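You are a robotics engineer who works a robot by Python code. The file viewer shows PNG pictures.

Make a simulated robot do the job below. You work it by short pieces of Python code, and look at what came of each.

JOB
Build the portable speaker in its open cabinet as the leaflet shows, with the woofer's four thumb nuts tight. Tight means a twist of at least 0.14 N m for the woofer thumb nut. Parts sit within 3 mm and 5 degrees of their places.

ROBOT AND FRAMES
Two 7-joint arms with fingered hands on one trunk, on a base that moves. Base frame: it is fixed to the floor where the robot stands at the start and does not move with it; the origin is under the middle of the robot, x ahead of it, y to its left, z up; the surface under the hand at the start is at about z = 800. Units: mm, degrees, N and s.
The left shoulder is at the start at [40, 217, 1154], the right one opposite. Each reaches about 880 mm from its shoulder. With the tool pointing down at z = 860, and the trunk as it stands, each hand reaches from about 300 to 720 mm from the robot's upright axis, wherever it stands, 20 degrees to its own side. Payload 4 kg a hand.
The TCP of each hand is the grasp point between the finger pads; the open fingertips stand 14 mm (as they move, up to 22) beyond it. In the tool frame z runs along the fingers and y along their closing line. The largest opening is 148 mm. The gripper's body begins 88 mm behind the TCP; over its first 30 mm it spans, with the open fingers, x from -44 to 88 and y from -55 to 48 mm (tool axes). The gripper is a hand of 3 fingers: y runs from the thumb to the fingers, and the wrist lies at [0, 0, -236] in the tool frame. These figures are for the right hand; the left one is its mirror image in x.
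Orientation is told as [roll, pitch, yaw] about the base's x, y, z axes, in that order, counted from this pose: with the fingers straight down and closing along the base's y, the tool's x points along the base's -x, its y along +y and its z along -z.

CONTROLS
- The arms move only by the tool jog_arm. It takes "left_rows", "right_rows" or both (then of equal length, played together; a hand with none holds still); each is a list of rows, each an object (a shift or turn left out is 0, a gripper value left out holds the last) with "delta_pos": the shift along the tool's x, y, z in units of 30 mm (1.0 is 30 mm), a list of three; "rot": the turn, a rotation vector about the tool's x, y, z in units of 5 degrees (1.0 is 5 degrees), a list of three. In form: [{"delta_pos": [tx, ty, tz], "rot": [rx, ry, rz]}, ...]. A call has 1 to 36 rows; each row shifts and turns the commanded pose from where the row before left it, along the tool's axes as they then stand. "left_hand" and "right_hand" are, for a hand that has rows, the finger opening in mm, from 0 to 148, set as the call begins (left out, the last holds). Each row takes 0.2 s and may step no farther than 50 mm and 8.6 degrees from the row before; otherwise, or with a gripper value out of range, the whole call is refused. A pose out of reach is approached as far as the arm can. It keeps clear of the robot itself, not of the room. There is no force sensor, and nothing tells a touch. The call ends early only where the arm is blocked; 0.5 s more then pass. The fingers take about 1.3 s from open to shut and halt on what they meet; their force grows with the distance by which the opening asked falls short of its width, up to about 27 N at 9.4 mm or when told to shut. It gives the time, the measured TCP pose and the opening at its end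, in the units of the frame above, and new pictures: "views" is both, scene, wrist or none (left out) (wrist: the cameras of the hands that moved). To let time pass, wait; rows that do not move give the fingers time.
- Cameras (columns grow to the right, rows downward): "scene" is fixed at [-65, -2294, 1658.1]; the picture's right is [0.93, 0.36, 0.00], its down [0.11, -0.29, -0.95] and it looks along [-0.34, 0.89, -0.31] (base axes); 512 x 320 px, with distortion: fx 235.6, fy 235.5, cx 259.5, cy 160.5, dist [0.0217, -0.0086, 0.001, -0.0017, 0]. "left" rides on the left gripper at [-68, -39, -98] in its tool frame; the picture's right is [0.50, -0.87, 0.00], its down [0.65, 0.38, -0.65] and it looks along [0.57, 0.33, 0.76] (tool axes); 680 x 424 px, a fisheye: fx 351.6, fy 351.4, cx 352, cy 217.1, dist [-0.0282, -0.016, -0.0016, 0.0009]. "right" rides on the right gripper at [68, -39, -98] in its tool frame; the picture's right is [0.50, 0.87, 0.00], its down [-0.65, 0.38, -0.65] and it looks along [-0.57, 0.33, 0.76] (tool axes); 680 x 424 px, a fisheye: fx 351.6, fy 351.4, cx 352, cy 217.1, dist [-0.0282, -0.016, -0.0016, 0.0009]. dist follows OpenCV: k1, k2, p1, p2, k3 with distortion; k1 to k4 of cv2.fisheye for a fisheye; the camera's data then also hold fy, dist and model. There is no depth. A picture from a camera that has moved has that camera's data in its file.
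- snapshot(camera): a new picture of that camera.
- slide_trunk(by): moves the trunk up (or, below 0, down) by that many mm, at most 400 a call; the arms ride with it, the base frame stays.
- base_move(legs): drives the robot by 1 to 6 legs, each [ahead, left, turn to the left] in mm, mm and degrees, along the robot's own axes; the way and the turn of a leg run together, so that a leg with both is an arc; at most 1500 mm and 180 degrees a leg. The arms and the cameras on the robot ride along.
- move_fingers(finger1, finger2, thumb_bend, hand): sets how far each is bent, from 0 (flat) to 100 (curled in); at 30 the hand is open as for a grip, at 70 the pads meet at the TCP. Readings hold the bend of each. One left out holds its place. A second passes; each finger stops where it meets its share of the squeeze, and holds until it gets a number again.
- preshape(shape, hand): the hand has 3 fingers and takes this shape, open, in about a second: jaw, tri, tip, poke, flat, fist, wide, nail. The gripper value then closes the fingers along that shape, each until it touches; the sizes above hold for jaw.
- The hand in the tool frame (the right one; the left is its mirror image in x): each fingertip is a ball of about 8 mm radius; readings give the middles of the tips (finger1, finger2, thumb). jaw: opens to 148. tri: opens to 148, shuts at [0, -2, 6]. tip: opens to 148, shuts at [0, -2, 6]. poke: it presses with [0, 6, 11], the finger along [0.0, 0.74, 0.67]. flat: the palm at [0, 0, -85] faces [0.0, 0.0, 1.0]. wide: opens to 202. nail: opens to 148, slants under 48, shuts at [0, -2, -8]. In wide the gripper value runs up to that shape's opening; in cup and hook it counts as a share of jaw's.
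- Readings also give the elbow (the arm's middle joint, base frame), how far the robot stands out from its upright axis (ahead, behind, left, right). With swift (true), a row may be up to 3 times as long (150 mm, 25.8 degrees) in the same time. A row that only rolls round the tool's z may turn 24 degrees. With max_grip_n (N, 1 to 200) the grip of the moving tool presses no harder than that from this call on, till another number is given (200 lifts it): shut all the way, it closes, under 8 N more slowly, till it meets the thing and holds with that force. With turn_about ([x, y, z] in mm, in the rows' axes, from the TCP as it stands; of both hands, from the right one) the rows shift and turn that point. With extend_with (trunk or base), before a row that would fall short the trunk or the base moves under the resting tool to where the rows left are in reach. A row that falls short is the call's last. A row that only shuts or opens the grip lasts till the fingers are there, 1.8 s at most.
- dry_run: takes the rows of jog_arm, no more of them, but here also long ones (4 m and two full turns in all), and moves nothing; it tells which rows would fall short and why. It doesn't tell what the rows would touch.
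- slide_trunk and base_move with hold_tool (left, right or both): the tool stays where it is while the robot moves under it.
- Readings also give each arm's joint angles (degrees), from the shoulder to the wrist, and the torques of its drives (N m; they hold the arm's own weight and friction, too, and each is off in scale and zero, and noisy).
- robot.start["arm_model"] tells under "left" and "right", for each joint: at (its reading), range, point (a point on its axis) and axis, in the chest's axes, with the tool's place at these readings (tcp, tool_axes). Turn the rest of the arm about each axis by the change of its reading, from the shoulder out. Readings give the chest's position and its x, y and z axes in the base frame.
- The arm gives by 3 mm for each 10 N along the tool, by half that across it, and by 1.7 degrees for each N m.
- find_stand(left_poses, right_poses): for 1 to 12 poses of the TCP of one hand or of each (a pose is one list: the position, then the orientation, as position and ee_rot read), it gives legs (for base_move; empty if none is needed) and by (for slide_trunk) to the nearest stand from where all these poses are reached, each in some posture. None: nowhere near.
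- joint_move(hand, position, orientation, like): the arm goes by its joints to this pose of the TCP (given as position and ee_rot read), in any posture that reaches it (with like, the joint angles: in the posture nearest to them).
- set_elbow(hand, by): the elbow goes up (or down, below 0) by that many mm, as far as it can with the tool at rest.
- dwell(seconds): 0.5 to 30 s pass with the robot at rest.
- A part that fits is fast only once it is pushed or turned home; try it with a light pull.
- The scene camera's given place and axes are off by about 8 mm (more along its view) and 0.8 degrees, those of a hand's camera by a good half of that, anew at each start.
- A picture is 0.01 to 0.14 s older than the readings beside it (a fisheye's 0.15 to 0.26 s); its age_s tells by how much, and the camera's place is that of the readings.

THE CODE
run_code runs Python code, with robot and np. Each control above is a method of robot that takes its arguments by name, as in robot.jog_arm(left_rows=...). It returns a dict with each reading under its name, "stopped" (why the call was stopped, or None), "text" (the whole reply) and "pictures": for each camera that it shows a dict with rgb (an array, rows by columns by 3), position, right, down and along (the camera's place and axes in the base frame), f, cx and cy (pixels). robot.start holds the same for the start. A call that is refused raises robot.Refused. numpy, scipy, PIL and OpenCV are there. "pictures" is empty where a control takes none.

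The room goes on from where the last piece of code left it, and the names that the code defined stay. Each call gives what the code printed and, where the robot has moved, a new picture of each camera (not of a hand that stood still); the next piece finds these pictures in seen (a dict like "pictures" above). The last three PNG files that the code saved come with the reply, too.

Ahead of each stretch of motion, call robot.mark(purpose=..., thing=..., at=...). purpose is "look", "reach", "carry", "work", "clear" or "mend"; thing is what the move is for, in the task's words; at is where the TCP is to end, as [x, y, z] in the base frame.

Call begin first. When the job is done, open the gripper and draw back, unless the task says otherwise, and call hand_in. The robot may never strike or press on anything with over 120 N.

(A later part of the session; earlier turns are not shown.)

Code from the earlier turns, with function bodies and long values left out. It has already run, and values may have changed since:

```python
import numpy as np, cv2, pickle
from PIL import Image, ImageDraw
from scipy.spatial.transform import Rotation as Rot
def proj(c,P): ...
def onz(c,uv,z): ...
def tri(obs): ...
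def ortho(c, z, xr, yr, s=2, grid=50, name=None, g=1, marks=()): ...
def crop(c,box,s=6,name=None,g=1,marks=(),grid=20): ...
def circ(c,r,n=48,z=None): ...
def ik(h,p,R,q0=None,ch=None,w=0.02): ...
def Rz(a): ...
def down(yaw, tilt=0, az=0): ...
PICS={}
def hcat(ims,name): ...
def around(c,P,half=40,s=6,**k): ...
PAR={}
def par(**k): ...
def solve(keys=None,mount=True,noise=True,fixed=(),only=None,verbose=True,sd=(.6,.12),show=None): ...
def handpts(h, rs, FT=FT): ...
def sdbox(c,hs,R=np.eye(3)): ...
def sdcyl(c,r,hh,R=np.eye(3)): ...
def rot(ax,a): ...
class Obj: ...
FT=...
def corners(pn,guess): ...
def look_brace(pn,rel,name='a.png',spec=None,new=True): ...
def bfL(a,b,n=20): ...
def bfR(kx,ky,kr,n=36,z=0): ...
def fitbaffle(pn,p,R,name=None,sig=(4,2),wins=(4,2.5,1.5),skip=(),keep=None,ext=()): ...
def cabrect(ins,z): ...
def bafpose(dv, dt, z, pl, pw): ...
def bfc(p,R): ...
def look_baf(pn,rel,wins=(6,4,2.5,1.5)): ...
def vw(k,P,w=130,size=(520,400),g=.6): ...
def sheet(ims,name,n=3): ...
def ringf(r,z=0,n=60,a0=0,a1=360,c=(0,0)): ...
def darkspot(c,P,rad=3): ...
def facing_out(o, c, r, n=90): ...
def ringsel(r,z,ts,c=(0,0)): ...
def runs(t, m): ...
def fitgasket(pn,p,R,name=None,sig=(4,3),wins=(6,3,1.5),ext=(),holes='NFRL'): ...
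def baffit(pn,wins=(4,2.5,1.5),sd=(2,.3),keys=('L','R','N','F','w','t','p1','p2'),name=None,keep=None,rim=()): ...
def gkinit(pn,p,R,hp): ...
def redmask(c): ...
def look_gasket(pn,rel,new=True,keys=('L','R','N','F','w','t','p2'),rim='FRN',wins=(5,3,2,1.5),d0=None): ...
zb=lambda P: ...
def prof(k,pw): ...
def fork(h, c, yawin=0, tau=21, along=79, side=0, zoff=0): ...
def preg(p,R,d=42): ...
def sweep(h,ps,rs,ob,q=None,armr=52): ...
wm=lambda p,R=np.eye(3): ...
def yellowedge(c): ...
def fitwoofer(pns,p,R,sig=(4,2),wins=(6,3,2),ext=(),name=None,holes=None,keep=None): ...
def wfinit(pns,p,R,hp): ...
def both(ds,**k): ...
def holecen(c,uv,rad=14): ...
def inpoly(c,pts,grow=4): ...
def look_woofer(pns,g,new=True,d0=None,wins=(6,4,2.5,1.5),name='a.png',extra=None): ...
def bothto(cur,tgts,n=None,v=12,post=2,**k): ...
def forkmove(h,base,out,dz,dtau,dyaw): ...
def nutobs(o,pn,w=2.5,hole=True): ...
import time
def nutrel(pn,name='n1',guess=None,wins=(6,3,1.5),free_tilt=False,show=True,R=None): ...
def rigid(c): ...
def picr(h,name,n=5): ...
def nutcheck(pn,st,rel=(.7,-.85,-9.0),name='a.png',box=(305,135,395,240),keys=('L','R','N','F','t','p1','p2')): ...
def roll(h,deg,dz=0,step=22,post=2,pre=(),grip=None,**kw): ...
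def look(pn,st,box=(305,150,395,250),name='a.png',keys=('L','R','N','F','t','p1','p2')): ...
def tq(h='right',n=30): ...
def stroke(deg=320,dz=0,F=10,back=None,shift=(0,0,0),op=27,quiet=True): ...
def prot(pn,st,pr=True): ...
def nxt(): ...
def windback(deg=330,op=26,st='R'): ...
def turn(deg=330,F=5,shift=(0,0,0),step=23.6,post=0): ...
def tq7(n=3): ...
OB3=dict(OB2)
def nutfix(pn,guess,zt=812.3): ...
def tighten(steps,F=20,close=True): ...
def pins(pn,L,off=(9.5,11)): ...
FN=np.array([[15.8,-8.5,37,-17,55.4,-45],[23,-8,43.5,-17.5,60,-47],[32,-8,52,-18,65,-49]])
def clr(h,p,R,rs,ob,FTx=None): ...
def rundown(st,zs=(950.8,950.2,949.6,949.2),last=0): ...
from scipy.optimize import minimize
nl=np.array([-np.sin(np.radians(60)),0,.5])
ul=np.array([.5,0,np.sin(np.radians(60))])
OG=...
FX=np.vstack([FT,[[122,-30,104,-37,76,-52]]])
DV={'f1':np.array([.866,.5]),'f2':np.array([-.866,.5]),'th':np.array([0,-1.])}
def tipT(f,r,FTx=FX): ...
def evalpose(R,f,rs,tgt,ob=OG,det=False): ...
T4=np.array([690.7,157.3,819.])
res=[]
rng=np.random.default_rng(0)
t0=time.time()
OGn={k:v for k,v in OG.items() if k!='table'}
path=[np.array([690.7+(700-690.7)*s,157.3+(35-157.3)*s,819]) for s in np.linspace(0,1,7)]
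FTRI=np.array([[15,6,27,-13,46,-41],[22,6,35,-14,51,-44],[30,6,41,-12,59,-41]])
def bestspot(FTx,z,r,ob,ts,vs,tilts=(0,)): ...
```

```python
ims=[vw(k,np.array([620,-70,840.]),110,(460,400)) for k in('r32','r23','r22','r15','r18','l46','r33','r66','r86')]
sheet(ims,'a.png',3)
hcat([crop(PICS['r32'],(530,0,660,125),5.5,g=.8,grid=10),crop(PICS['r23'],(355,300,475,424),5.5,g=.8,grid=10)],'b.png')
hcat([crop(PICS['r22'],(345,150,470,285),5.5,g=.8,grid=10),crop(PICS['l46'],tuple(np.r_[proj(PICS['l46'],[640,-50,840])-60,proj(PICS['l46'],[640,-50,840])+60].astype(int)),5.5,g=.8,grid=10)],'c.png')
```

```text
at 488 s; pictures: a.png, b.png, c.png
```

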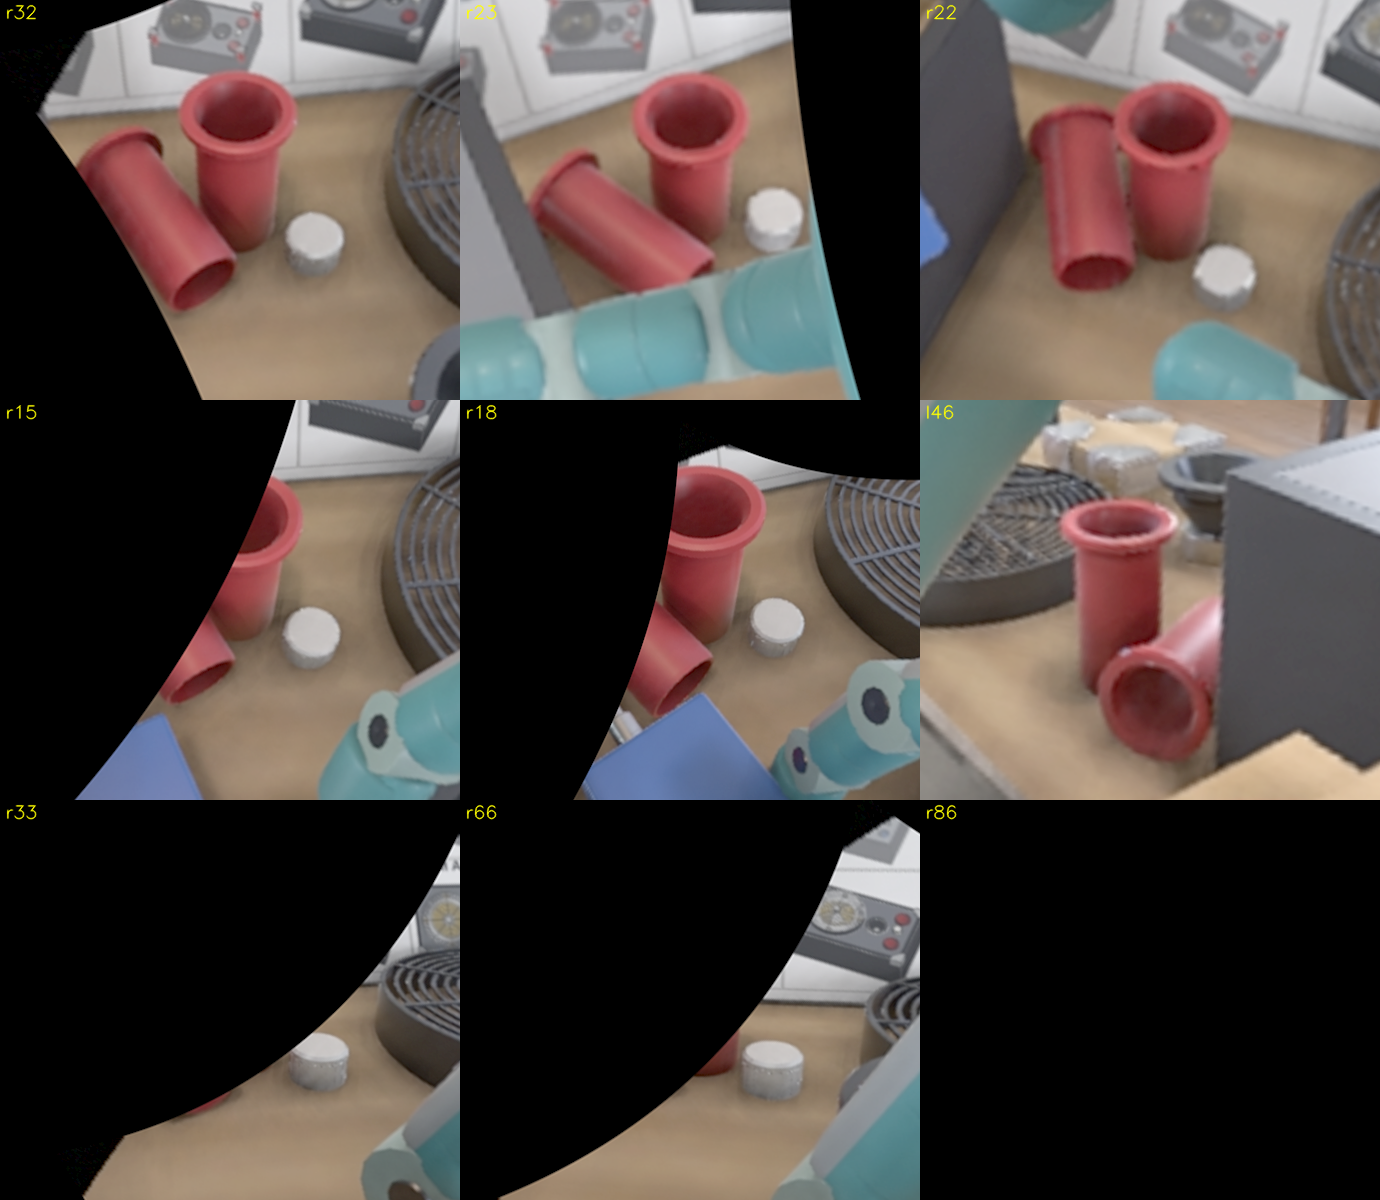

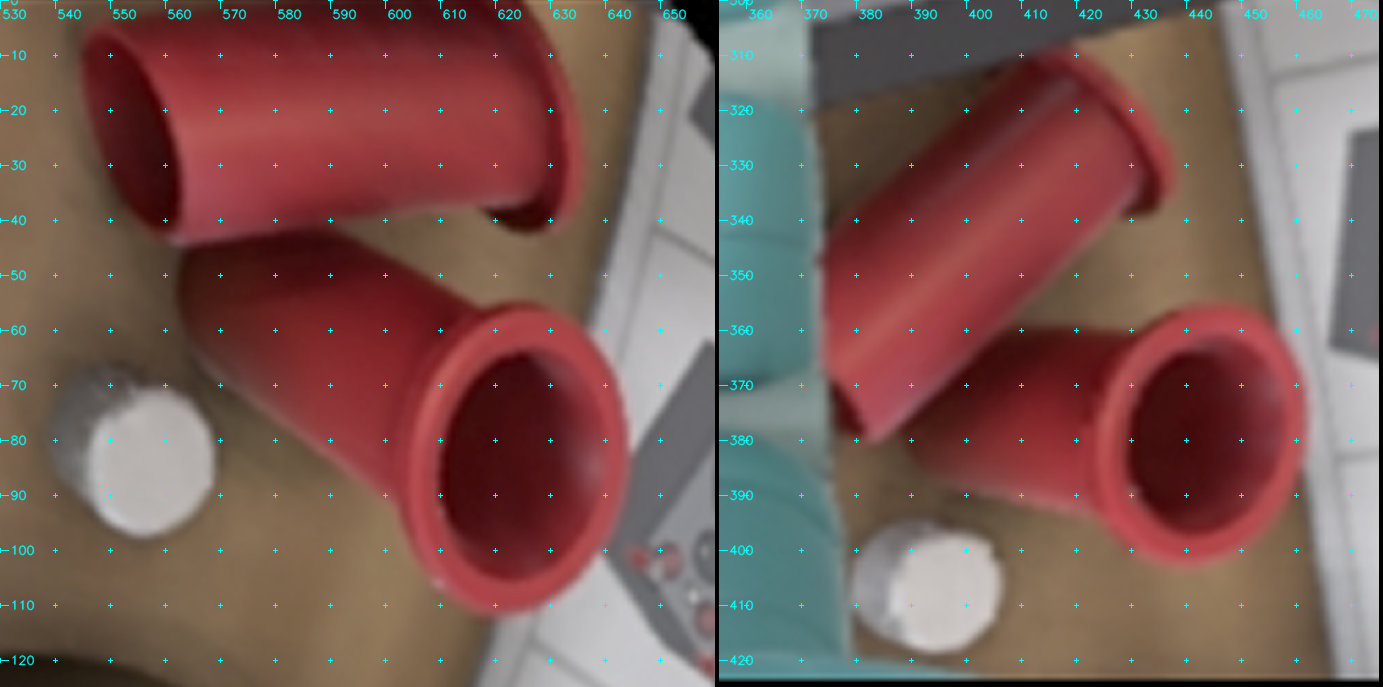

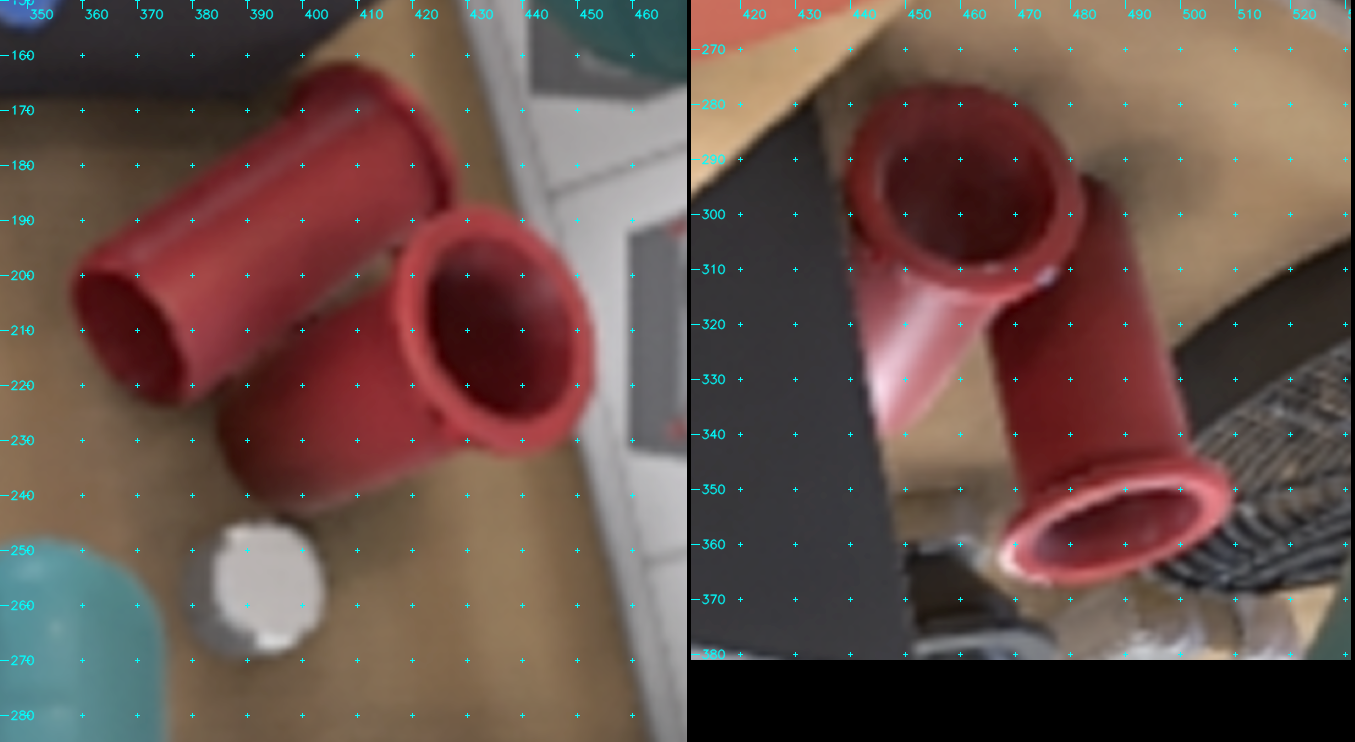

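```python
P2c,e=tri([(PICS['r32'],(624,84.5)),(PICS['r23'],(443,379.5)),(PICS['r22'],(435,209.5)),(PICS['l46'],(488.5,356.5))]); print(P2c.round(1),e)
P1e,e=tri([(PICS['r32'],(553.5,24)),(PICS['r22'],(369.5,211))]); print(P1e.round(1),e)
Kc,e=tri([(PICS['r32'],(557.5,84)),(PICS['r23'],(396.5,407.5)),(PICS['r22'],(394,256.5))]); print(Kc.round(1),e)
P1f=onz(PICS['l46'],(460.5,295.5),829.); print(P1f, np.linalg.norm(P1f-P1e))
par(oRf=(27,3),oRi=(19.5,3),oRt=(20,3),oL=(84,6),oT=(4,2))
RED=(1,-.6,-.4)
def frame_z(z,xh=(0,0,1)):
    z=np.array(z,float)/np.linalg.norm(z); x=np.cross(xh,z) if abs(z@np.array(xh,float))<.99 else np.array([1.,0,0]); x/=np.linalg.norm(x); return np.stack([x,np.cross(z,x),z],1)
PO2=Obj('po2',P2c,np.eye(3),sig=(4,.3)); PO1=Obj('po1',P1f,frame_z(P1f-P1e),sig=(5,5))
def portmarks(o):
    P=PAR; f=lambda r,z:o.f(circ([0,0,z],r))(P)
    return [f(P['oRf'],0),f(P['oRi'],0),f(P['oRt'],-P['oL']),f(P['oRf'],-P['oT'])]
ims=[around(PICS[k],[630,-55,840],70,4.9,g=.8,marks=portmarks(PO1)+portmarks(PO2)) for k in('r32','r23','r22','l46')]
sheet([i[:686,:686] for i in ims],'a.png',2)
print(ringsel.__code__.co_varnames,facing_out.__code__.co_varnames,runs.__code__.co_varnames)
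```

```text
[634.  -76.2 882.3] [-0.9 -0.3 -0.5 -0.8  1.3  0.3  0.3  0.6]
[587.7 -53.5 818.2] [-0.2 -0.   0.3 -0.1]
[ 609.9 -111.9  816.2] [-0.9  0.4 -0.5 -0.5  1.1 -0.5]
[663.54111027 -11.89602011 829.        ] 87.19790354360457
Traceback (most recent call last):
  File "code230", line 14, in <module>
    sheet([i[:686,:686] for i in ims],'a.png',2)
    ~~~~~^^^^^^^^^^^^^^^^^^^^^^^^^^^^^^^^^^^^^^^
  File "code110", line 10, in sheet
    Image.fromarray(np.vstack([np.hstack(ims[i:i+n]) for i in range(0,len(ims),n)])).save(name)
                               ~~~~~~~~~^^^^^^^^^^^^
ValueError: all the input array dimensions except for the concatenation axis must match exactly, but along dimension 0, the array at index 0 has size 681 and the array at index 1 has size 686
at 488 s; pictures: none, as the robot has not moved
```

```python
def sheet(ims,name,n=3):
    H=max(i.shape[0] for i in ims); W=max(i.shape[1] for i in ims)
    ims=[np.pad(i,((0,H-i.shape[0]),(0,W-i.shape[1]),(0,0))) for i in ims]
    while len(ims)%n: ims.append(np.zeros_like(ims[0]))
    Image.fromarray(np.vstack([np.hstack(ims[i:i+n]) for i in range(0,len(ims),n)])).save(name)
def val(P,x): return x(P) if callable(x) else (P[x] if isinstance(x,str) else x)
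def arc(o,key,pn,r,z,side=0,n=18,half=75,**k):
    # ring of radius r at height z in o's frame; side +1: the half facing the camera, -1: far half, 0: all
    p,R=o.pose(); cl=R.T@(PICS[pn]['position']-p); a0=np.arctan2(cl[1],cl[0])
    a=np.linspace(0,2*np.pi,2*n,endpoint=False) if side==0 else a0+(np.pi if side<0 else 0)+np.radians(np.linspace(-half,half,n))
    return o.edge(key,pn,lambda P:np.stack([val(P,r)*np.cos(a),val(P,r)*np.sin(a),np.full(len(a),val(P,z))],1),**k)
def sil(o,key,pn,r,z0,z1,n=10,**k):
    p,R=o.pose(); cl=R.T@(PICS[pn]['position']-p); a0=np.arctan2(cl[1],cl[0]); da=np.arccos(min(1,val(PAR,r)/np.hypot(*cl[:2])))
    for s in(1,-1):
        a=a0+s*da; zz=np.linspace(.08,.92,n)
        o.edge(key+str(s),pn,lambda P,a=a:np.stack([np.full(n,val(P,r)*np.cos(a)),np.full(n,val(P,r)*np.sin(a)),val(P,z0)+(val(P,z1)-val(P,z0))*zz],1),**k)
def portobs(o,pn,w):
    p,R=o.pose(); cl=R.T@(PICS[pn]['position']-p); k=dict(win=w,thr=2); mT=lambda P:-P['oT']; mL=lambda P:-P['oL']
    if cl[2]>0:
        arc(o,'bore',pn,'oRi',0,0,**k); arc(o,'ff',pn,'oRf',0,-1,**k); arc(o,'fn',pn,'oRf',mT,1,**k); arc(o,'en',pn,'oRt',mL,1,half=60,**k)
    else:
        arc(o,'fn',pn,'oRf',0,1,**k)
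        if cl[2]<-PAR['oL']: arc(o,'ef',pn,'oRt',mL,0,**k)
    sil(o,'s',pn,'oRt',-25,mL,**k)
EX=('oRf','oRi','oRt','oL','oT')
for w in(4,3,2,1.5):
    for pn in('r32','r23','r22','l46','r15','r18'):
        portobs(PO2,pn,w); portobs(PO1,pn,w)
    solve(keys=lambda k:k[0].startswith(('po1:','po2:')),mount=False,noise=False,verbose=(w==1.5),show=lambda n:True)
ims=[around(PICS[k],[630,-55,840],70,4.9,g=.8,marks=portmarks(PO1)+portmarks(PO2)) for k in('r32','r23','r22','l46')]
sheet(ims,'a.png',2); print(PO1.pose())
```

```text
oL=84.3(0.2) oRf=25.6(0.1) oRi=19.4(0.1) oRt=19.8(0.1) oT=2.8(0.3) po1_rx=-4.1(1.2) po1_ry=-0.7(0.7) po1_rz=-1.4(0.3) po1_x=663.0(0.2) po1_y=-15.4(0.2) po1_z=826.6(0.2) po2_rx=0.0(0.1) po2_ry=-0.2(0.1) po2_rz=-0.0(0.3) po2_x=634.1(0.1) po2_y=-75.9(0.1) po2_z=885.2(0.1)

rms 0.65 bad: [(('po2:en', 'r32'), 1.0), (('po2:s1', 'r23'), 0.9), (('po2:s-1', 'r23'), 0.9), (('po1:ef', 'r23'), 0.9), (('po1:s1', 'r23'), 0.8), (('po2:bore', 'r22'), 0.9), (('po2:en', 'r22'), 0.8), (('po1:ef', 'r22'), 1.2), (('po2:ff', 'l46'), 1.1), (('po2:en', 'l46'), 0.8), (('po2:bore', 'r18'), 0.8), (('po1:s-1', 'r32'), 1.2)]
(array([663.03035091, -15.40194524, 826.64289784]), array([[-0.45789183, -0.12233138,  0.88055103],
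       [ 0.88633306,  0.01395923,  0.46283782],
       [-0.0689114 ,  0.99239114,  0.10203453]]))
at 488 s; pictures: a.png
```

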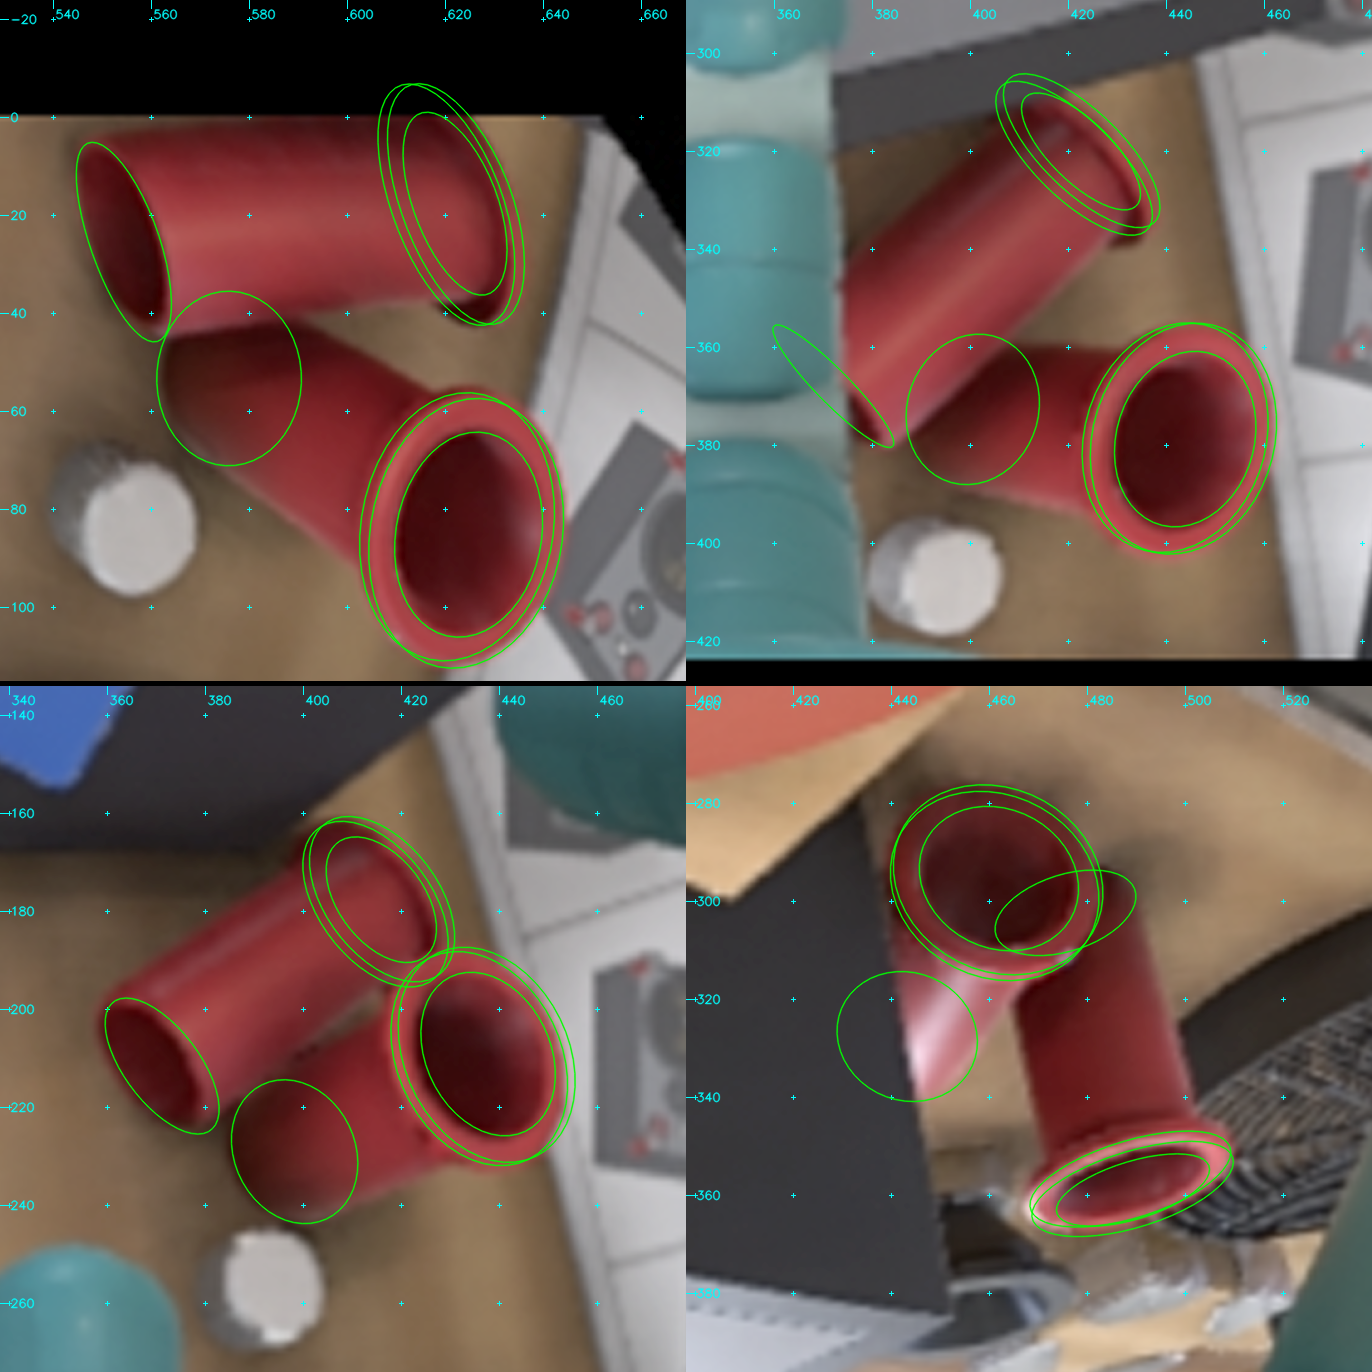

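```python
Gh,e=tri([(PICS['r22'],(438.5,365.5)),(PICS['r15'],(617.5,206.5)),(PICS['r0'],(201,187.5))]); print(Gh.round(1),e)
a=ortho(PICS['r22'],838,(510,750),(-370,-90),s=2.4,grid=20,g=.7,marks=[circ(Gh,95)]); b=ortho(PICS['r0'],838,(510,750),(-370,-90),s=2.4,grid=20,g=.7,marks=[circ(Gh,95)])
c_=ortho(PICS['r32'],803,(560,760),(-260,20),s=2.4,grid=20,g=.7); d_=ortho(PICS['r22'],803,(560,760),(-260,20),s=2.4,grid=20,g=.7)
sheet([a,b,c_,d_],'a.png',2)
sheet([vw(k,np.array([625,-255,825.]),125,(690,500)) for k in('r15','r1','r33','r86')],'b.png',2)
```

```text
[ 625.7 -253.5  837.2] [ 1.  -0.6 -0.9  0.1 -0.7 -0.2]
at 488 s; pictures: a.png, b.png
```

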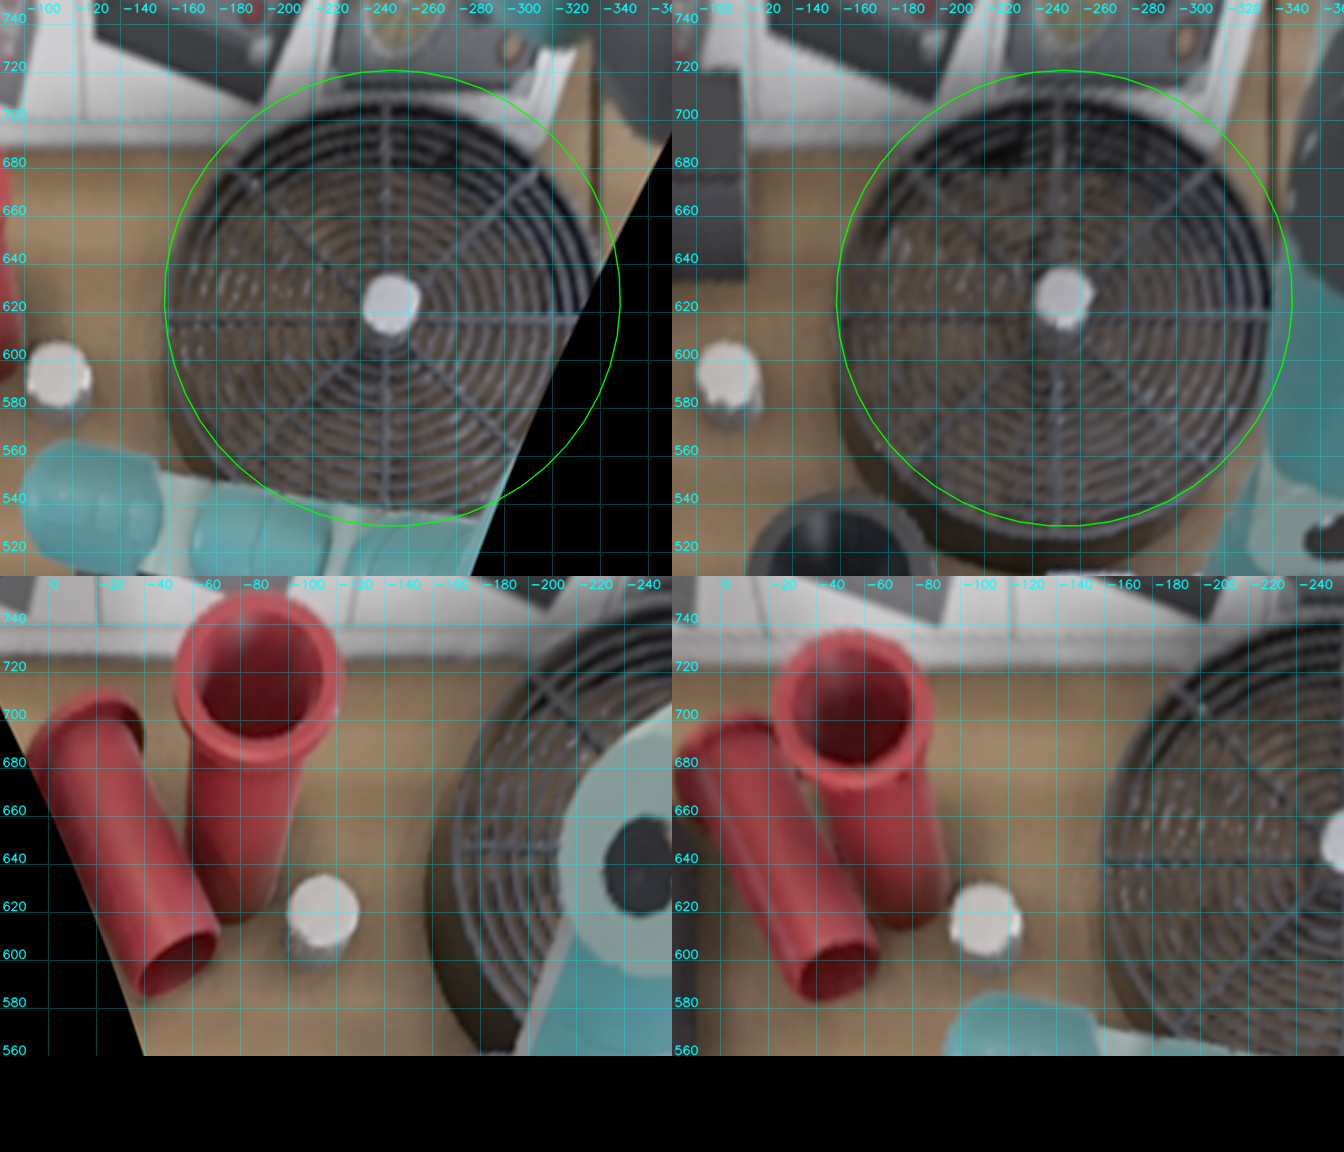

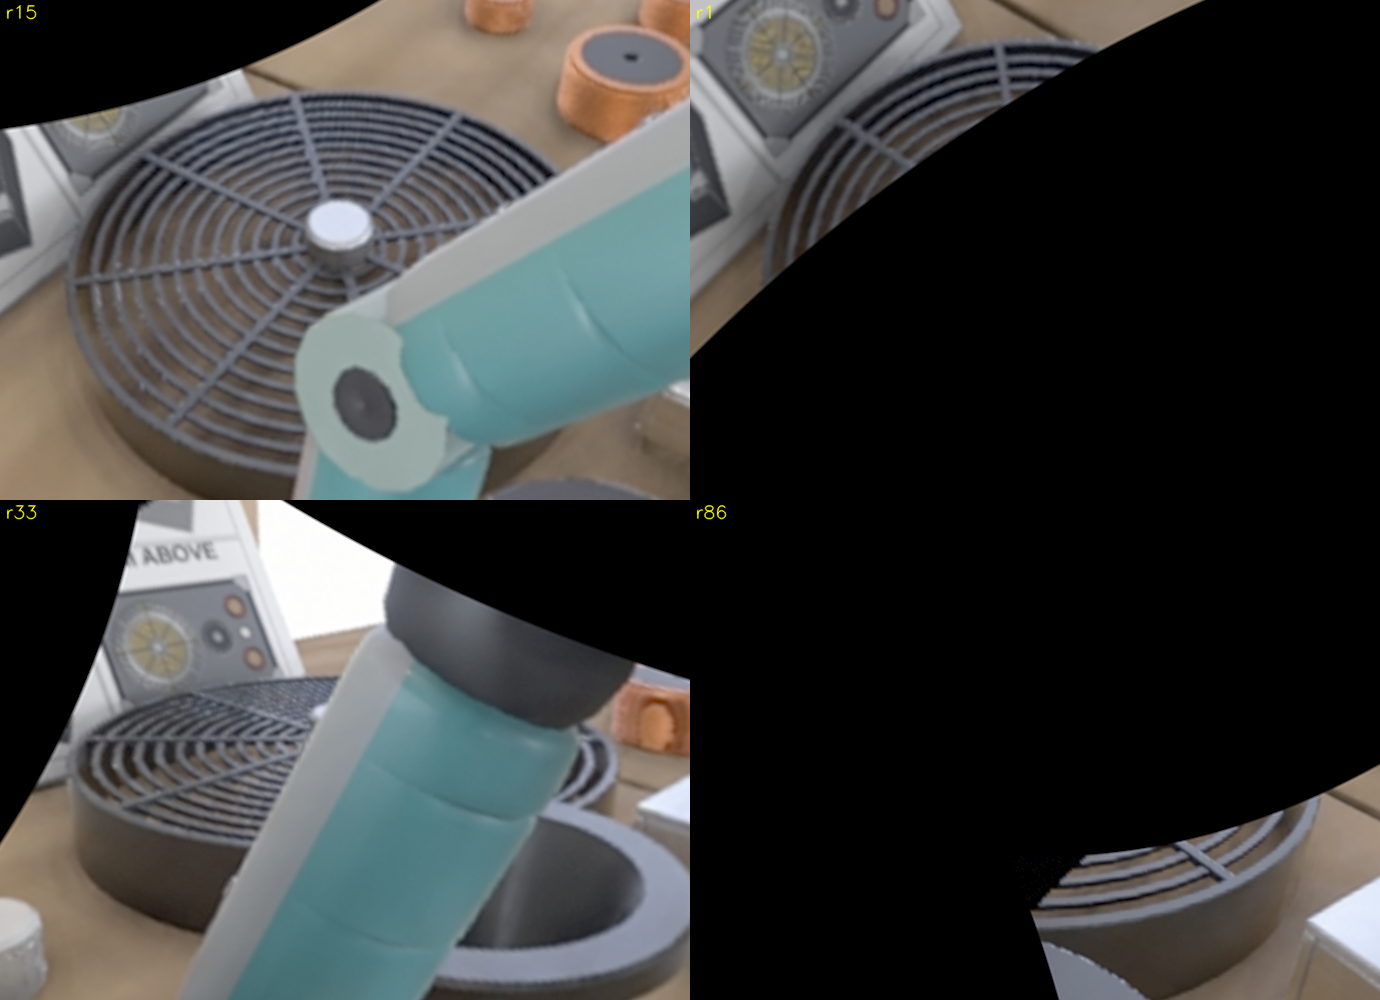

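```python
p1p,p1R=PO1.pose()
OG['p2']=sdcyl([634,-76,843],20.5,41); OG['p2f']=sdcyl([634,-76,882],26.5,3)
OG['p1']=sdcyl(p1p-42*p1R[:,2],20.5,42,p1R); OG['p1f']=sdcyl(p1p-2*p1R[:,2],26.5,2.5,p1R)
OG['knob']=sdcyl([610,-112,810],13,7.5); OG['grille']=sdcyl([625.7,-253.5,816],96,14); OG['tweeter']=sdcyl([500,-160,830],38,27); OG['block']=OB3['block']
OG['leaf']=sdbox(np.array([723,-121,803])+150*ul-10*nl,[150,209,10],np.stack([ul,[0,1,0],nl],1))
OGn={k:v for k,v in OG.items() if k!='table'}
bestspot(FN,802,22,{k:OG[k] for k in('leaf','p2','p2f','p1','p1f','knob','grille','cab')},(-100,-115,-130,-145),(670,680,690))
```

```text
-100 [(670, -1.7, 'p1f', 55, 0), (680, 2.0, 'p2f', 55, 0), (690, 0.5, 'p2f', 45, 0)]
-115 [(670, 2.0, 'p2f', 50, 0), (680, 2.0, 'p2f', 35, 0), (690, 2.9, 'p2f', 280, 0)]
-130 [(670, 2.0, 'p2f', 285, 0), (680, 3.4, 'p2f', 30, 0), (690, 8.2, 'p2f', 30, 0)]
-145 [(670, -5.7, 'grille', 40, 0), (680, -1.5, 'grille', 275, 0), (690, 3.7, 'grille', 30, 0)]
at 488 s; pictures: none, as the robot has not moved
```

```python
path=[np.array(a,float) for a in[(690.7,157.3,819),(688,125,819),(688,95,819),(693,55,819),(698,15,819),(699,-25,819),(695,-65,819),(688,-100,819),(680,-130,819)]]
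rs=(109,109,109)
for x in([125,45,331],[130,46,335],[135,47,338],[140,46,345]):
    print(x,[evalpose(down(*x),'f2',rs,T,det=True)[1][0] for T in path])
x=np.array([128,45,333.])
for T in path:
    s=minimize(lambda y:-min(14,evalpose(down(*y),'f2',rs,T))+.05*np.abs(y-x).sum(),x,method='Nelder-Mead',options=dict(maxfev=120,initial_simplex=x+np.vstack([np.zeros(3),np.eye(3)*6]))); x=s.x
    p,o=evalpose(down(*x),'f2',rs,T,det=True); cam=p+down(*x)@[67,-37,-100]; nt=T-[0,0,7]
    los=min(OG[k](np.linspace(nt,cam,60)[3:]).min() for k in('rtop','rside','cab','st1','leaf'))
    print('  ',T.round(0),x.round(0),o[:2],'los %.1f'%los,ik('right',p,down(*x),q0=[100,30,-100,100,-100,90,0]))
```

```text
[125, 45, 331] [(11.15, 'cab', 'palm'), (8.76, 'cab', 'palm'), (8.83, 'st1', 'th0'), (-4.92, 'leaf', 'th1'), (-18.68, 'leaf', 'th1'), (-17.81, 'leaf', 'th1'), (-18.53, 'leaf', 'th1'), (-18.79, 'leaf', 'th1'), (-18.18, 'leaf', 'th0')]
[130, 46, 335] [(8.89, 'cab', 'palm'), (7.73, 'cab', 'palm'), (7.77, 'cab', 'palm'), (7.14, 'leaf', 'th1'), (-16.68, 'leaf', 'th1'), (-17.55, 'leaf', 'th1'), (-19.07, 'leaf', 'th1'), (-18.49, 'leaf', 'th0'), (-17.22, 'leaf', 'th0')]
[135, 47, 338] [(6.97, 'cab', 'palm'), (6.08, 'cab', 'palm'), (6.11, 'cab', 'palm'), (8.23, 'cab', 'palm'), (-17.45, 'leaf', 'th1'), (-19.6, 'leaf', 'th1'), (-16.51, 'leaf', 'th0'), (-18.46, 'leaf', 'th0'), (-17.17, 'leaf', 'th0')]
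[140, 46, 345] [(7.49, 'cab', 'palm'), (6.73, 'cab', 'palm'), (6.76, 'cab', 'palm'), (5.98, 'leaf', 'f10'), (-10.0, 'leaf', 'th1'), (-18.73, 'leaf', 'th0'), (-18.1, 'leaf', 'th0'), (-17.73, 'leaf', 'th0'), (-17.78, 'leaf', 'th0')]
   [691. 157. 819.] [126.  44. 335.] [(11.57, 'cab', 'palm'), (11.57, 'rtop', 'f22')] los -4.3 (array([  95.5,    8.6, -119.4,   76.7, -148.4,   83.6,   22.4]), 0.0)
   [688. 125. 819.] [128.  43. 336.] [(12.37, 'cab', 'palm'), (12.37, 'rtop', 'f22')] los -5.1 (array([  95.2,   13.9, -118.1,   79.7, -148.9,   81.6,   19.7]), 0.0)
   [688.  95. 819.] [126.  41. 342.] [(11.7, 'cab', 'palm'), (11.7, 'rside', 'f20')] los 16.2 (array([  93.2,   22.2, -113.6,   83.8, -150.6,   77.6,   19.5]), 0.0)
   [693.  55. 819.] [132.  46. 332.] [(13.02, 'leaf', 'th1'), (13.03, 'cab', 'palm')] los 32.4 (array([  96.3,   18.8, -121.2,   81.8, -152. ,   81.4,   15. ]), 0.0)
   [698.  15. 819.] [136.  58. 321.] [(3.84, 'cab', 'palm'), (3.84, 'leaf', 'th1')] los 28.6 (array([  98.8,   11.1, -133.5,   80.6, -157.7,   90.4,   15.9]), 0.0)
   [699. -25. 819.] [136.  62. 322.] [(-16.56, 'leaf', 'th1'), (-2.68, 'cab', 'palm')] los 28.3 (array([ 101. ,   14.2, -139.1,   85.8, -162. ,   89.1,   22.8]), 0.0)
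   [695. -65. 819.] [126.  65. 333.] [(4.88, 'cab', 'palm'), (4.88, 'leaf', 'th0')] los 34.1 (array([ 108.7,   23.3, -145. ,   94.7, -162. ,   75.8,   44.4]), 43.3)
   [ 688. -100.  819.] [126.  59. 364.] [(14.01, 'p2f', 'f22'), (17.38, 'p2', 'f21')] los 39.1 (array([  63.3,   59.6,  -76.3,   94.9, -162. ,   42.7,   14.1]), 0.0)
   [ 680. -130.  819.] [126.  59. 364.] [(19.65, 'grille', 'f21'), (20.65, 'table', np.str_('f21'))] los 46.3 (array([  67.6,   63.2,  -83.1,   93.7, -158.9,   36.4,   17.1]), 0.0)
at 488 s; pictures: none, as the robot has not moved
```

```python
from functools import lru_cache
@lru_cache(None)
def hp(rs): 
    P,Rr,Lb=handpts('right',rs,FX); return P,Rr,np.array(Lb)
def evalp(R,f,rs,tgt,keys=None,det=False):
    i=('f1','f2','th').index(f); p=tgt-R@tipT(f,rs[i]); P,Rr,Lb=hp(tuple(rs)); X=p+P@R.T; out=[]; own=(Lb==f+'0')
    for k in keys or OG:
        d=OG[k](X)-Rr
        d=np.where(own,99,d)
        j=d.argmin(); out.append((round(float(d[j]),1),k,str(Lb[j])))
    out.sort(); return (p,out[:3]) if det else out[0][0]
KS=('cab','rtop','rside','st1','leaf','table','p2','p2f','p1f','woof')
crit=[np.array(a,float) for a in[(690,80,819),(697,20,819),(699,-25,819)]]
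res=[]; t0=time.time()
for f in('f1','f2','th'):
  i=('f1','f2','th').index(f)
  for rp in(65,109):
    for ro in((10,10),(10,109),(109,10),(109,109),(45,45)):
        rs=list(ro); rs.insert(i,rp); rs=tuple(rs); fa={'th':-90,'f1':150,'f2':30}[f]
        for az in range(0,360,45):
            x0=np.array([az+180-fa,35,az]); fun=lambda x:-min(evalp(down(*x),f,rs,T,KS) for T in crit[1:])
            s=minimize(fun,x0,method='Nelder-Mead',options=dict(maxfev=50,initial_simplex=x0+np.vstack([np.zeros(3),np.eye(3)*15])))
            res.append((-s.fun,f,rs,s.x.round(0)))
res.sort(key=lambda a:-a[0]); print(time.time()-t0)
for a in res[:25]: print(a,[evalp(down(*a[3]),a[1],a[2],T,det=True)[1][0] for T in [T4]+crit])
```

```text
22.60123038291931
(np.float64(23.5), 'f2', (10, 109, 10), array([424.,  46., 262.])) [(-7.8, 'rtop', 'f22'), (2.2, 'rtop', 'f22'), (23.5, 'table', 'f21'), (23.5, 'table', 'f21')]
(np.float64(23.5), 'f2', (109, 109, 10), array([424.,  46., 262.])) [(-7.8, 'rtop', 'f22'), (2.2, 'rtop', 'f22'), (23.5, 'table', 'f21'), (23.5, 'table', 'f21')]
(np.float64(23.3), 'f2', (109, 109, 109), array([393.,  32., 212.])) [(-23.9, 'cab', 'f10'), (-0.4, 'cab', 'f11'), (24.6, 'table', 'f21'), (23.2, 'leaf', 'f21')]
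(np.float64(22.1), 'f2', (45, 109, 45), array([399.,  53., 241.])) [(-25.6, 'cab', 'f10'), (-15.1, 'cab', 'f10'), (22.0, 'cab', 'f12'), (22.1, 'leaf', 'f21')]
(np.float64(21.6), 'f2', (45, 109, 45), array([419.,  57., 261.])) [(-7.0, 'rtop', 'f22'), (-6.3, 'rtop', 'f22'), (20.7, 'cab', 'palm'), (21.6, 'table', 'f21')]
(np.float64(21.3), 'f1', (109, 109, 109), array([185.,  54., 136.])) [(-23.7, 'cab', 'f20'), (-23.7, 'cab', 'f20'), (21.9, 'table', 'f11'), (21.3, 'p1f', 'f11')]
(np.float64(21.3), 'f2', (10, 109, 10), array([409.,  58., 247.])) [(-14.3, 'rtop', 'f22'), (-10.3, 'rtop', 'f22'), (21.3, 'table', 'f21'), (20.4, 'leaf', 'palm')]
(np.float64(21.3), 'f2', (109, 109, 109), array([305.,  54., 136.])) [(-23.7, 'cab', 'th0'), (-23.7, 'cab', 'th0'), (21.9, 'table', 'f21'), (21.3, 'p1f', 'f21')]
(np.float64(20.4), 'f2', (109, 109, 109), array([258.,  56., 117.])) [(-12.9, 'rtop', 'f22'), (21.8, 'table', 'f21'), (19.6, 'st1', 'f10'), (20.7, 'p1f', 'f21')]
(np.float64(20.4), 'th', (109, 109, 109), array([380.,  59., 117.])) [(-14.2, 'rtop', 'th2'), (-12.7, 'cab', 'cam'), (20.8, 'leaf', 'palm'), (19.1, 'leaf', 'palm')]
(np.float64(20.3), 'f2', (109, 109, 10), array([393.,  58., 240.])) [(-12.1, 'rtop', 'f22'), (-11.1, 'rtop', 'f22'), (20.1, 'p2f', 'th0'), (20.3, 'p2f', 'th0')]
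(np.float64(20.1), 'f2', (10, 109, 109), array([264.,  62., 116.])) [(-12.0, 'rtop', 'f22'), (14.0, 'cab', 'f10'), (20.5, 'table', 'f21'), (20.2, 'p1f', 'f21')]
(np.float64(20.1), 'th', (109, 10, 109), array([383.,  61., 116.])) [(-16.6, 'cab', 'cam'), (-8.2, 'cab', 'cam'), (20.8, 'table', 'th1'), (20.2, 'p1f', 'th1')]
(np.float64(19.4), 'f2', (109, 65, 109), array([382.,  25., 179.])) [(-46.4, 'cab', 'f10'), (-41.2, 'cab', 'f10'), (18.4, 'cab', 'f10'), (7.3, 'grille', 'th0')]
(np.float64(19.1), 'f2', (109, 65, 10), array([410.,  31., 236.])) [(-33.5, 'cab', 'f10'), (-17.2, 'cab', 'f11'), (19.5, 'p2f', 'f10'), (19.2, 'leaf', 'palm')]
(np.float64(18.9), 'th', (109, 10, 109), array([372.,  68., 107.])) [(-21.8, 'cab', 'cam'), (-10.7, 'cab', 'cam'), (19.1, 'table', 'th1'), (18.8, 'p1f', 'th1')]
(np.float64(18.5), 'f2', (10, 109, 10), array([245.,  69., 104.])) [(-12.8, 'rtop', 'f22'), (1.3, 'st1', 'f10'), (18.8, 'table', 'f21'), (18.5, 'p1f', 'f21')]
(np.float64(18.3), 'f2', (10, 109, 109), array([243.,  70., 103.])) [(-11.9, 'rtop', 'f22'), (0.1, 'st1', 'f10'), (18.5, 'table', 'f21'), (18.0, 'leaf', 'palm')]
(np.float64(18.3), 'th', (10, 10, 109), array([363.,  71., 103.])) [(-20.0, 'cab', 'cam'), (-7.7, 'cab', 'cam'), (17.6, 'leaf', 'palm'), (15.9, 'leaf', 'palm')]
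(np.float64(18.0), 'f2', (10, 109, 109), array([264.,  71., 108.])) [(-5.0, 'rtop', 'f22'), (2.1, 'cab', 'palm'), (18.3, 'table', 'f21'), (18.0, 'p1f', 'f21')]
(np.float64(18.0), 'th', (109, 109, 109), array([421.,  54., 142.])) [(-8.8, 'rtop', 'th2'), (-5.2, 'cab', 'f10'), (19.1, 'p2f', 'cam'), (18.0, 'leaf', 'palm')]
(np.float64(17.7), 'f2', (10, 109, 10), array([244.,  72., 101.])) [(-12.7, 'rtop', 'f22'), (5.2, 'st1', 'f10'), (18.0, 'table', 'f21'), (17.6, 'p1f', 'f21')]
(np.float64(17.4), 'f2', (10, 109, 10), array([243.,  68., 100.])) [(-9.5, 'rtop', 'f22'), (1.6, 'st1', 'f10'), (18.8, 'cab', 'th1'), (17.3, 'p1f', 'f21')]
(np.float64(17.4), 'th', (10, 10, 109), array([363.,  68., 100.])) [(-25.9, 'cab', 'cam'), (-13.7, 'cab', 'cam'), (18.8, 'cab', 'f11'), (17.3, 'p1f', 'th1')]
(np.float64(17.3), 'f2', (10, 65, 10), array([421.,  45., 258.])) [(-15.1, 'rtop', 'th1'), (-9.4, 'rtop', 'f22'), (17.0, 'rtop', 'palm'), (17.3, 'leaf', 'th1')]
at 488 s; pictures: none, as the robot has not moved
```

```python
azs=np.arange(245,356,5); tls=np.arange(34,63,4); ros=np.arange(-25,26,5)
G=np.array([(az+150+ro-360,tl,az) for az in azs for tl in tls for ro in ros]); RG=np.array([down(*g) for g in G])
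ts_=np.array([157.3,140,120,100,80,60,40,20,0,-25,-50,-75,-100,-130]); vs_=np.interp(-ts_,[-157.3,-125,-95,-40,25,130],[690.7,688,688,695,699,691])
def cgrid(rs,T):
    P,Rr,Lb=hp(rs); m=Lb!='f20'; Q=P[m]-tipT('f2',rs[1]); X=(np.einsum('gij,pj->gpi',RG,Q)+T).reshape(-1,3); d=np.full(len(X),99.)
    for k in KS+('st2','grille','knob'): d=np.minimum(d,OG[k](X))
    return (d.reshape(len(G),-1)-Rr[m]).min(1)
CG={}
for rs in((109,109,109),(10,109,109),(109,109,10),(10,109,10)):
    CG[rs]=np.array([cgrid(rs,np.array([v,t,819.])) for v,t in zip(vs_,ts_)])
    print(rs,[(round(float(c.max())),tuple(G[c.argmax()].tolist())) for c in CG[rs]])
q=Rot.from_matrix(RG).as_quat(); DA=np.degrees(2*np.arccos(np.clip(np.abs(q@q.T),0,1)))
def dp(C,want=12):
    cost=np.maximum(0,want-C)**2*3; D=cost[0].copy(); B=[]
    for i in range(1,len(C)):
        M=D[:,None]+DA**2*.25; B.append(M.argmin(0)); D=M.min(0)+cost[i]
    j=[D.argmin()]
    for b in B[::-1]: j.append(b[j[-1]])
    j=j[::-1]; return D.min(),j
for rs in CG:
    c,j=dp(CG[rs]); print(rs,round(c),[(tuple(G[a].tolist()),round(float(CG[rs][i][a]))) for i,a in enumerate(j)])
```

```text
(109, 109, 109) [(11, (125, 42, 340)), (11, (130, 42, 340)), (12, (130, 42, 340)), (11, (120, 42, 330)), (13, (125, 42, 330)), (20, (45, 50, 245)), (21, (40, 58, 245)), (21, (40, 58, 245)), (21, (40, 54, 245)), (24, (40, 42, 245)), (18, (40, 62, 245)), (25, (40, 34, 245)), (25, (35, 34, 245)), (25, (35, 34, 245))]
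(10, 109, 109) [(8, (100, 42, 310)), (9, (105, 46, 310)), (8, (105, 50, 305)), (8, (110, 46, 315)), (8, (115, 54, 310)), (7, (50, 58, 250)), (12, (45, 50, 245)), (17, (45, 58, 245)), (21, (40, 62, 245)), (21, (45, 58, 250)), (18, (40, 62, 245)), (25, (40, 34, 245)), (25, (35, 34, 245)), (25, (35, 34, 245))]
(109, 109, 10) [(4, (80, 50, 285)), (7, (90, 58, 290)), (8, (95, 46, 300)), (9, (95, 46, 300)), (13, (70, 34, 270)), (24, (60, 38, 250)), (24, (55, 38, 245)), (25, (55, 34, 245)), (25, (65, 34, 275)), (24, (50, 38, 245)), (19, (55, 50, 245)), (25, (40, 34, 245)), (25, (35, 34, 245)), (25, (35, 34, 245))]
(10, 109, 10) [(6, (85, 34, 300)), (7, (90, 58, 290)), (8, (95, 46, 300)), (9, (95, 46, 300)), (13, (70, 34, 270)), (24, (60, 38, 250)), (23, (60, 46, 255)), (23, (60, 46, 255)), (24, (65, 42, 265)), (24, (55, 38, 245)), (19, (55, 50, 245)), (25, (40, 34, 245)), (25, (35, 34, 245)), (25, (35, 34, 245))]
(109, 109, 109) 915 [((110, 50, 310), 9), ((105, 50, 305), 9), ((100, 58, 295), 7), ((65, 58, 270), 2), ((50, 42, 250), 7), ((45, 42, 245), 13), ((45, 42, 245), 15), ((45, 42, 245), 16), ((45, 42, 245), 15), ((45, 42, 245), 13), ((45, 42, 245), 15), ((45, 42, 245), 17), ((45, 42, 245), 18), ((45, 42, 245), 20)]
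(10, 109, 109) 1043 [((100, 42, 310), 8), ((105, 46, 310), 9), ((105, 50, 305), 8), ((110, 50, 310), 8), ((110, 54, 305), 5), ((60, 58, 265), 5), ((55, 58, 260), 10), ((50, 58, 255), 17), ((50, 58, 255), 15), ((50, 58, 255), 14), ((50, 58, 255), 16), ((50, 58, 255), 17), ((50, 58, 255), 19), ((50, 58, 255), 21)]
(109, 109, 10) 382 [((80, 50, 285), 4), ((90, 46, 295), 7), ((95, 46, 300), 8), ((95, 46, 300), 9), ((95, 46, 300), 10), ((90, 46, 295), 12), ((85, 46, 290), 14), ((85, 46, 290), 15), ((85, 46, 290), 14), ((85, 46, 290), 13), ((85, 46, 290), 11), ((85, 46, 290), 16), ((85, 46, 290), 18), ((85, 46, 290), 20)]
(10, 109, 10) 342 [((85, 34, 300), 6), ((95, 42, 305), 7), ((95, 46, 300), 8), ((95, 46, 300), 9), ((95, 46, 300), 10), ((90, 46, 295), 12), ((85, 46, 290), 14), ((85, 46, 290), 15), ((85, 46, 290), 14), ((85, 46, 290), 13), ((85, 46, 290), 11), ((85, 46, 290), 16), ((85, 46, 290), 18), ((85, 46, 290), 20)]
at 488 s; pictures: none, as the robot has not moved
```

```python
rs=(10,109,10); x=np.array([95,46,300.]); PATH=[]
q0=[100,20,-110,90,-130,90,40]
for v,t in zip(vs_,ts_):
    T=np.array([v,t,819.])
    s=minimize(lambda y:-min(13,evalp(down(*y),'f2',rs,T))+.08*np.abs(y-x).sum(),x,method='Nelder-Mead',options=dict(maxfev=200,initial_simplex=x+np.vstack([np.zeros(3),np.eye(3)*5]))); x=s.x
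    p,o=evalp(down(*x),'f2',rs,T,det=True); cam=p+down(*x)@[67,-37,-100]; nt=T-[0,0,7]
    los=min(OG[k](np.linspace(nt,cam,60)[3:]).min() for k in('rtop','rside','cab','st1','leaf'))
    q,e=ik('right',p,down(*x),q0=q0); q0=q
    print(T.round(0),x.round(0),o,'los %.1f'%los,q,e,cam.round(0))
```

```text
[691. 157. 819.] [ 87.  38. 300.] [(5.0, 'rtop', 'th1'), (6.8, 'cab', 'palm'), (7.9, 'rside', 'th1')] los -1.1 [  95.8    3.1 -123.1   63.2 -134.1   99.8   35.2] 0.0 [ 727.   75. 1004.]
[689. 140. 819.] [ 89.  40. 300.] [(7.6, 'cab', 'palm'), (7.6, 'rtop', 'f22'), (9.4, 'st1', 'palm')] los -0.9 [  96.4    4.4 -124.2   64.8 -134.7   99.3   34. ] 0.0 [ 729.   64. 1006.]
[688. 120. 819.] [ 91.  41. 300.] [(8.3, 'cab', 'palm'), (8.3, 'rtop', 'f22'), (10.2, 'st1', 'palm')] los 6.3 [  97.     6.1 -125.4   66.6 -135.4   98.8   33. ] 0.0 [ 731.   50. 1008.]
[688. 100. 819.] [ 92.  41. 300.] [(8.4, 'cab', 'palm'), (8.4, 'rtop', 'f22'), (9.2, 'rside', 'f22')] los 16.8 [  97.5    8.5 -125.9   68.7 -136.2   97.9   33.2] 0.0 [ 731.   32. 1008.]
[690.  80. 819.] [ 88.  41. 293.] [(12.2, 'cab', 'palm'), (12.2, 'leaf', 'th0'), (12.2, 'rside', 'f22')] los 30.0 [  97.     9.1 -126.5   65.  -134.    99.8   30.8] 0.0 [ 734.    9. 1007.]
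[692.  60. 819.] [ 88.  43. 293.] [(13.0, 'cab', 'palm'), (13.0, 'leaf', 'th0'), (23.9, 'table', 'f21')] los 34.2 [  97.6    9.9 -128.2   66.1 -135.5  100.    31.3] 0.0 [ 733.   -3. 1011.]
[695.  40. 819.] [ 87.  44. 293.] [(13.0, 'leaf', 'th0'), (13.6, 'cab', 'palm'), (23.8, 'table', 'f21')] los 32.2 [  97.9   12.  -128.8   67.4 -136.5   99.2   32.2] 0.0 [ 732.  -22. 1012.]
[696.  20. 819.] [ 86.  44. 293.] [(13.0, 'leaf', 'th0'), (15.1, 'cab', 'palm'), (23.8, 'table', 'f21')] los 31.2 [  98.2   14.5 -129.    68.6 -137.1   98.1   32.7] 0.0 [ 732.  -43. 1012.]
[697.   0. 819.] [ 85.  44. 293.] [(13.0, 'leaf', 'th0'), (18.3, 'cab', 'palm'), (23.8, 'table', 'f21')] los 30.2 [  98.4   17.  -129.2   69.5 -137.7   96.9   33.1] 0.0 [ 731.  -63. 1012.]
[699. -25. 819.] [ 85.  44. 293.] [(13.0, 'leaf', 'th0'), (19.0, 'p1f', 'f21'), (19.5, 'p1', 'f21')] los 29.0 [  98.6   19.9 -129.4   70.3 -138.4   95.3   33.3] 0.0 [ 730.  -90. 1012.]
[697. -50. 819.] [ 79.  44. 279.] [(13.0, 'leaf', 'th1'), (13.0, 'p1f', 'f21'), (17.3, 'p1', 'f21')] los 30.3 [  96.5   16.9 -131.    58.  -133.   100.8   24.1] 0.0 [ 737. -113. 1011.]
[695. -75. 819.] [ 79.  44. 279.] [(14.6, 'leaf', 'th1'), (23.7, 'table', 'f21'), (25.4, 'p1f', 'f21')] los 31.9 [  96.8   19.7 -131.2   59.  -133.5   99.2   23.8] 0.0 [ 735. -138. 1011.]
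[ 693. -100.  819.] [ 79.  44. 279.] [(16.2, 'leaf', 'th1'), (23.7, 'table', 'f21'), (27.3, 'p2f', 'f21')] los 33.6 [  96.9   22.4 -131.4   59.5 -133.9   97.5   23.2] 0.0 [ 733. -163. 1011.]
[ 691. -130.  819.] [ 79.  44. 279.] [(18.2, 'leaf', 'th1'), (23.7, 'table', 'f21'), (36.9, 'p2f', 'f21')] los 35.5 [  97.    25.4 -131.5   59.5 -134.2   95.3   22.1] 0.0 [ 730. -193. 1011.]
at 488 s; pictures: none, as the robot has not moved
```

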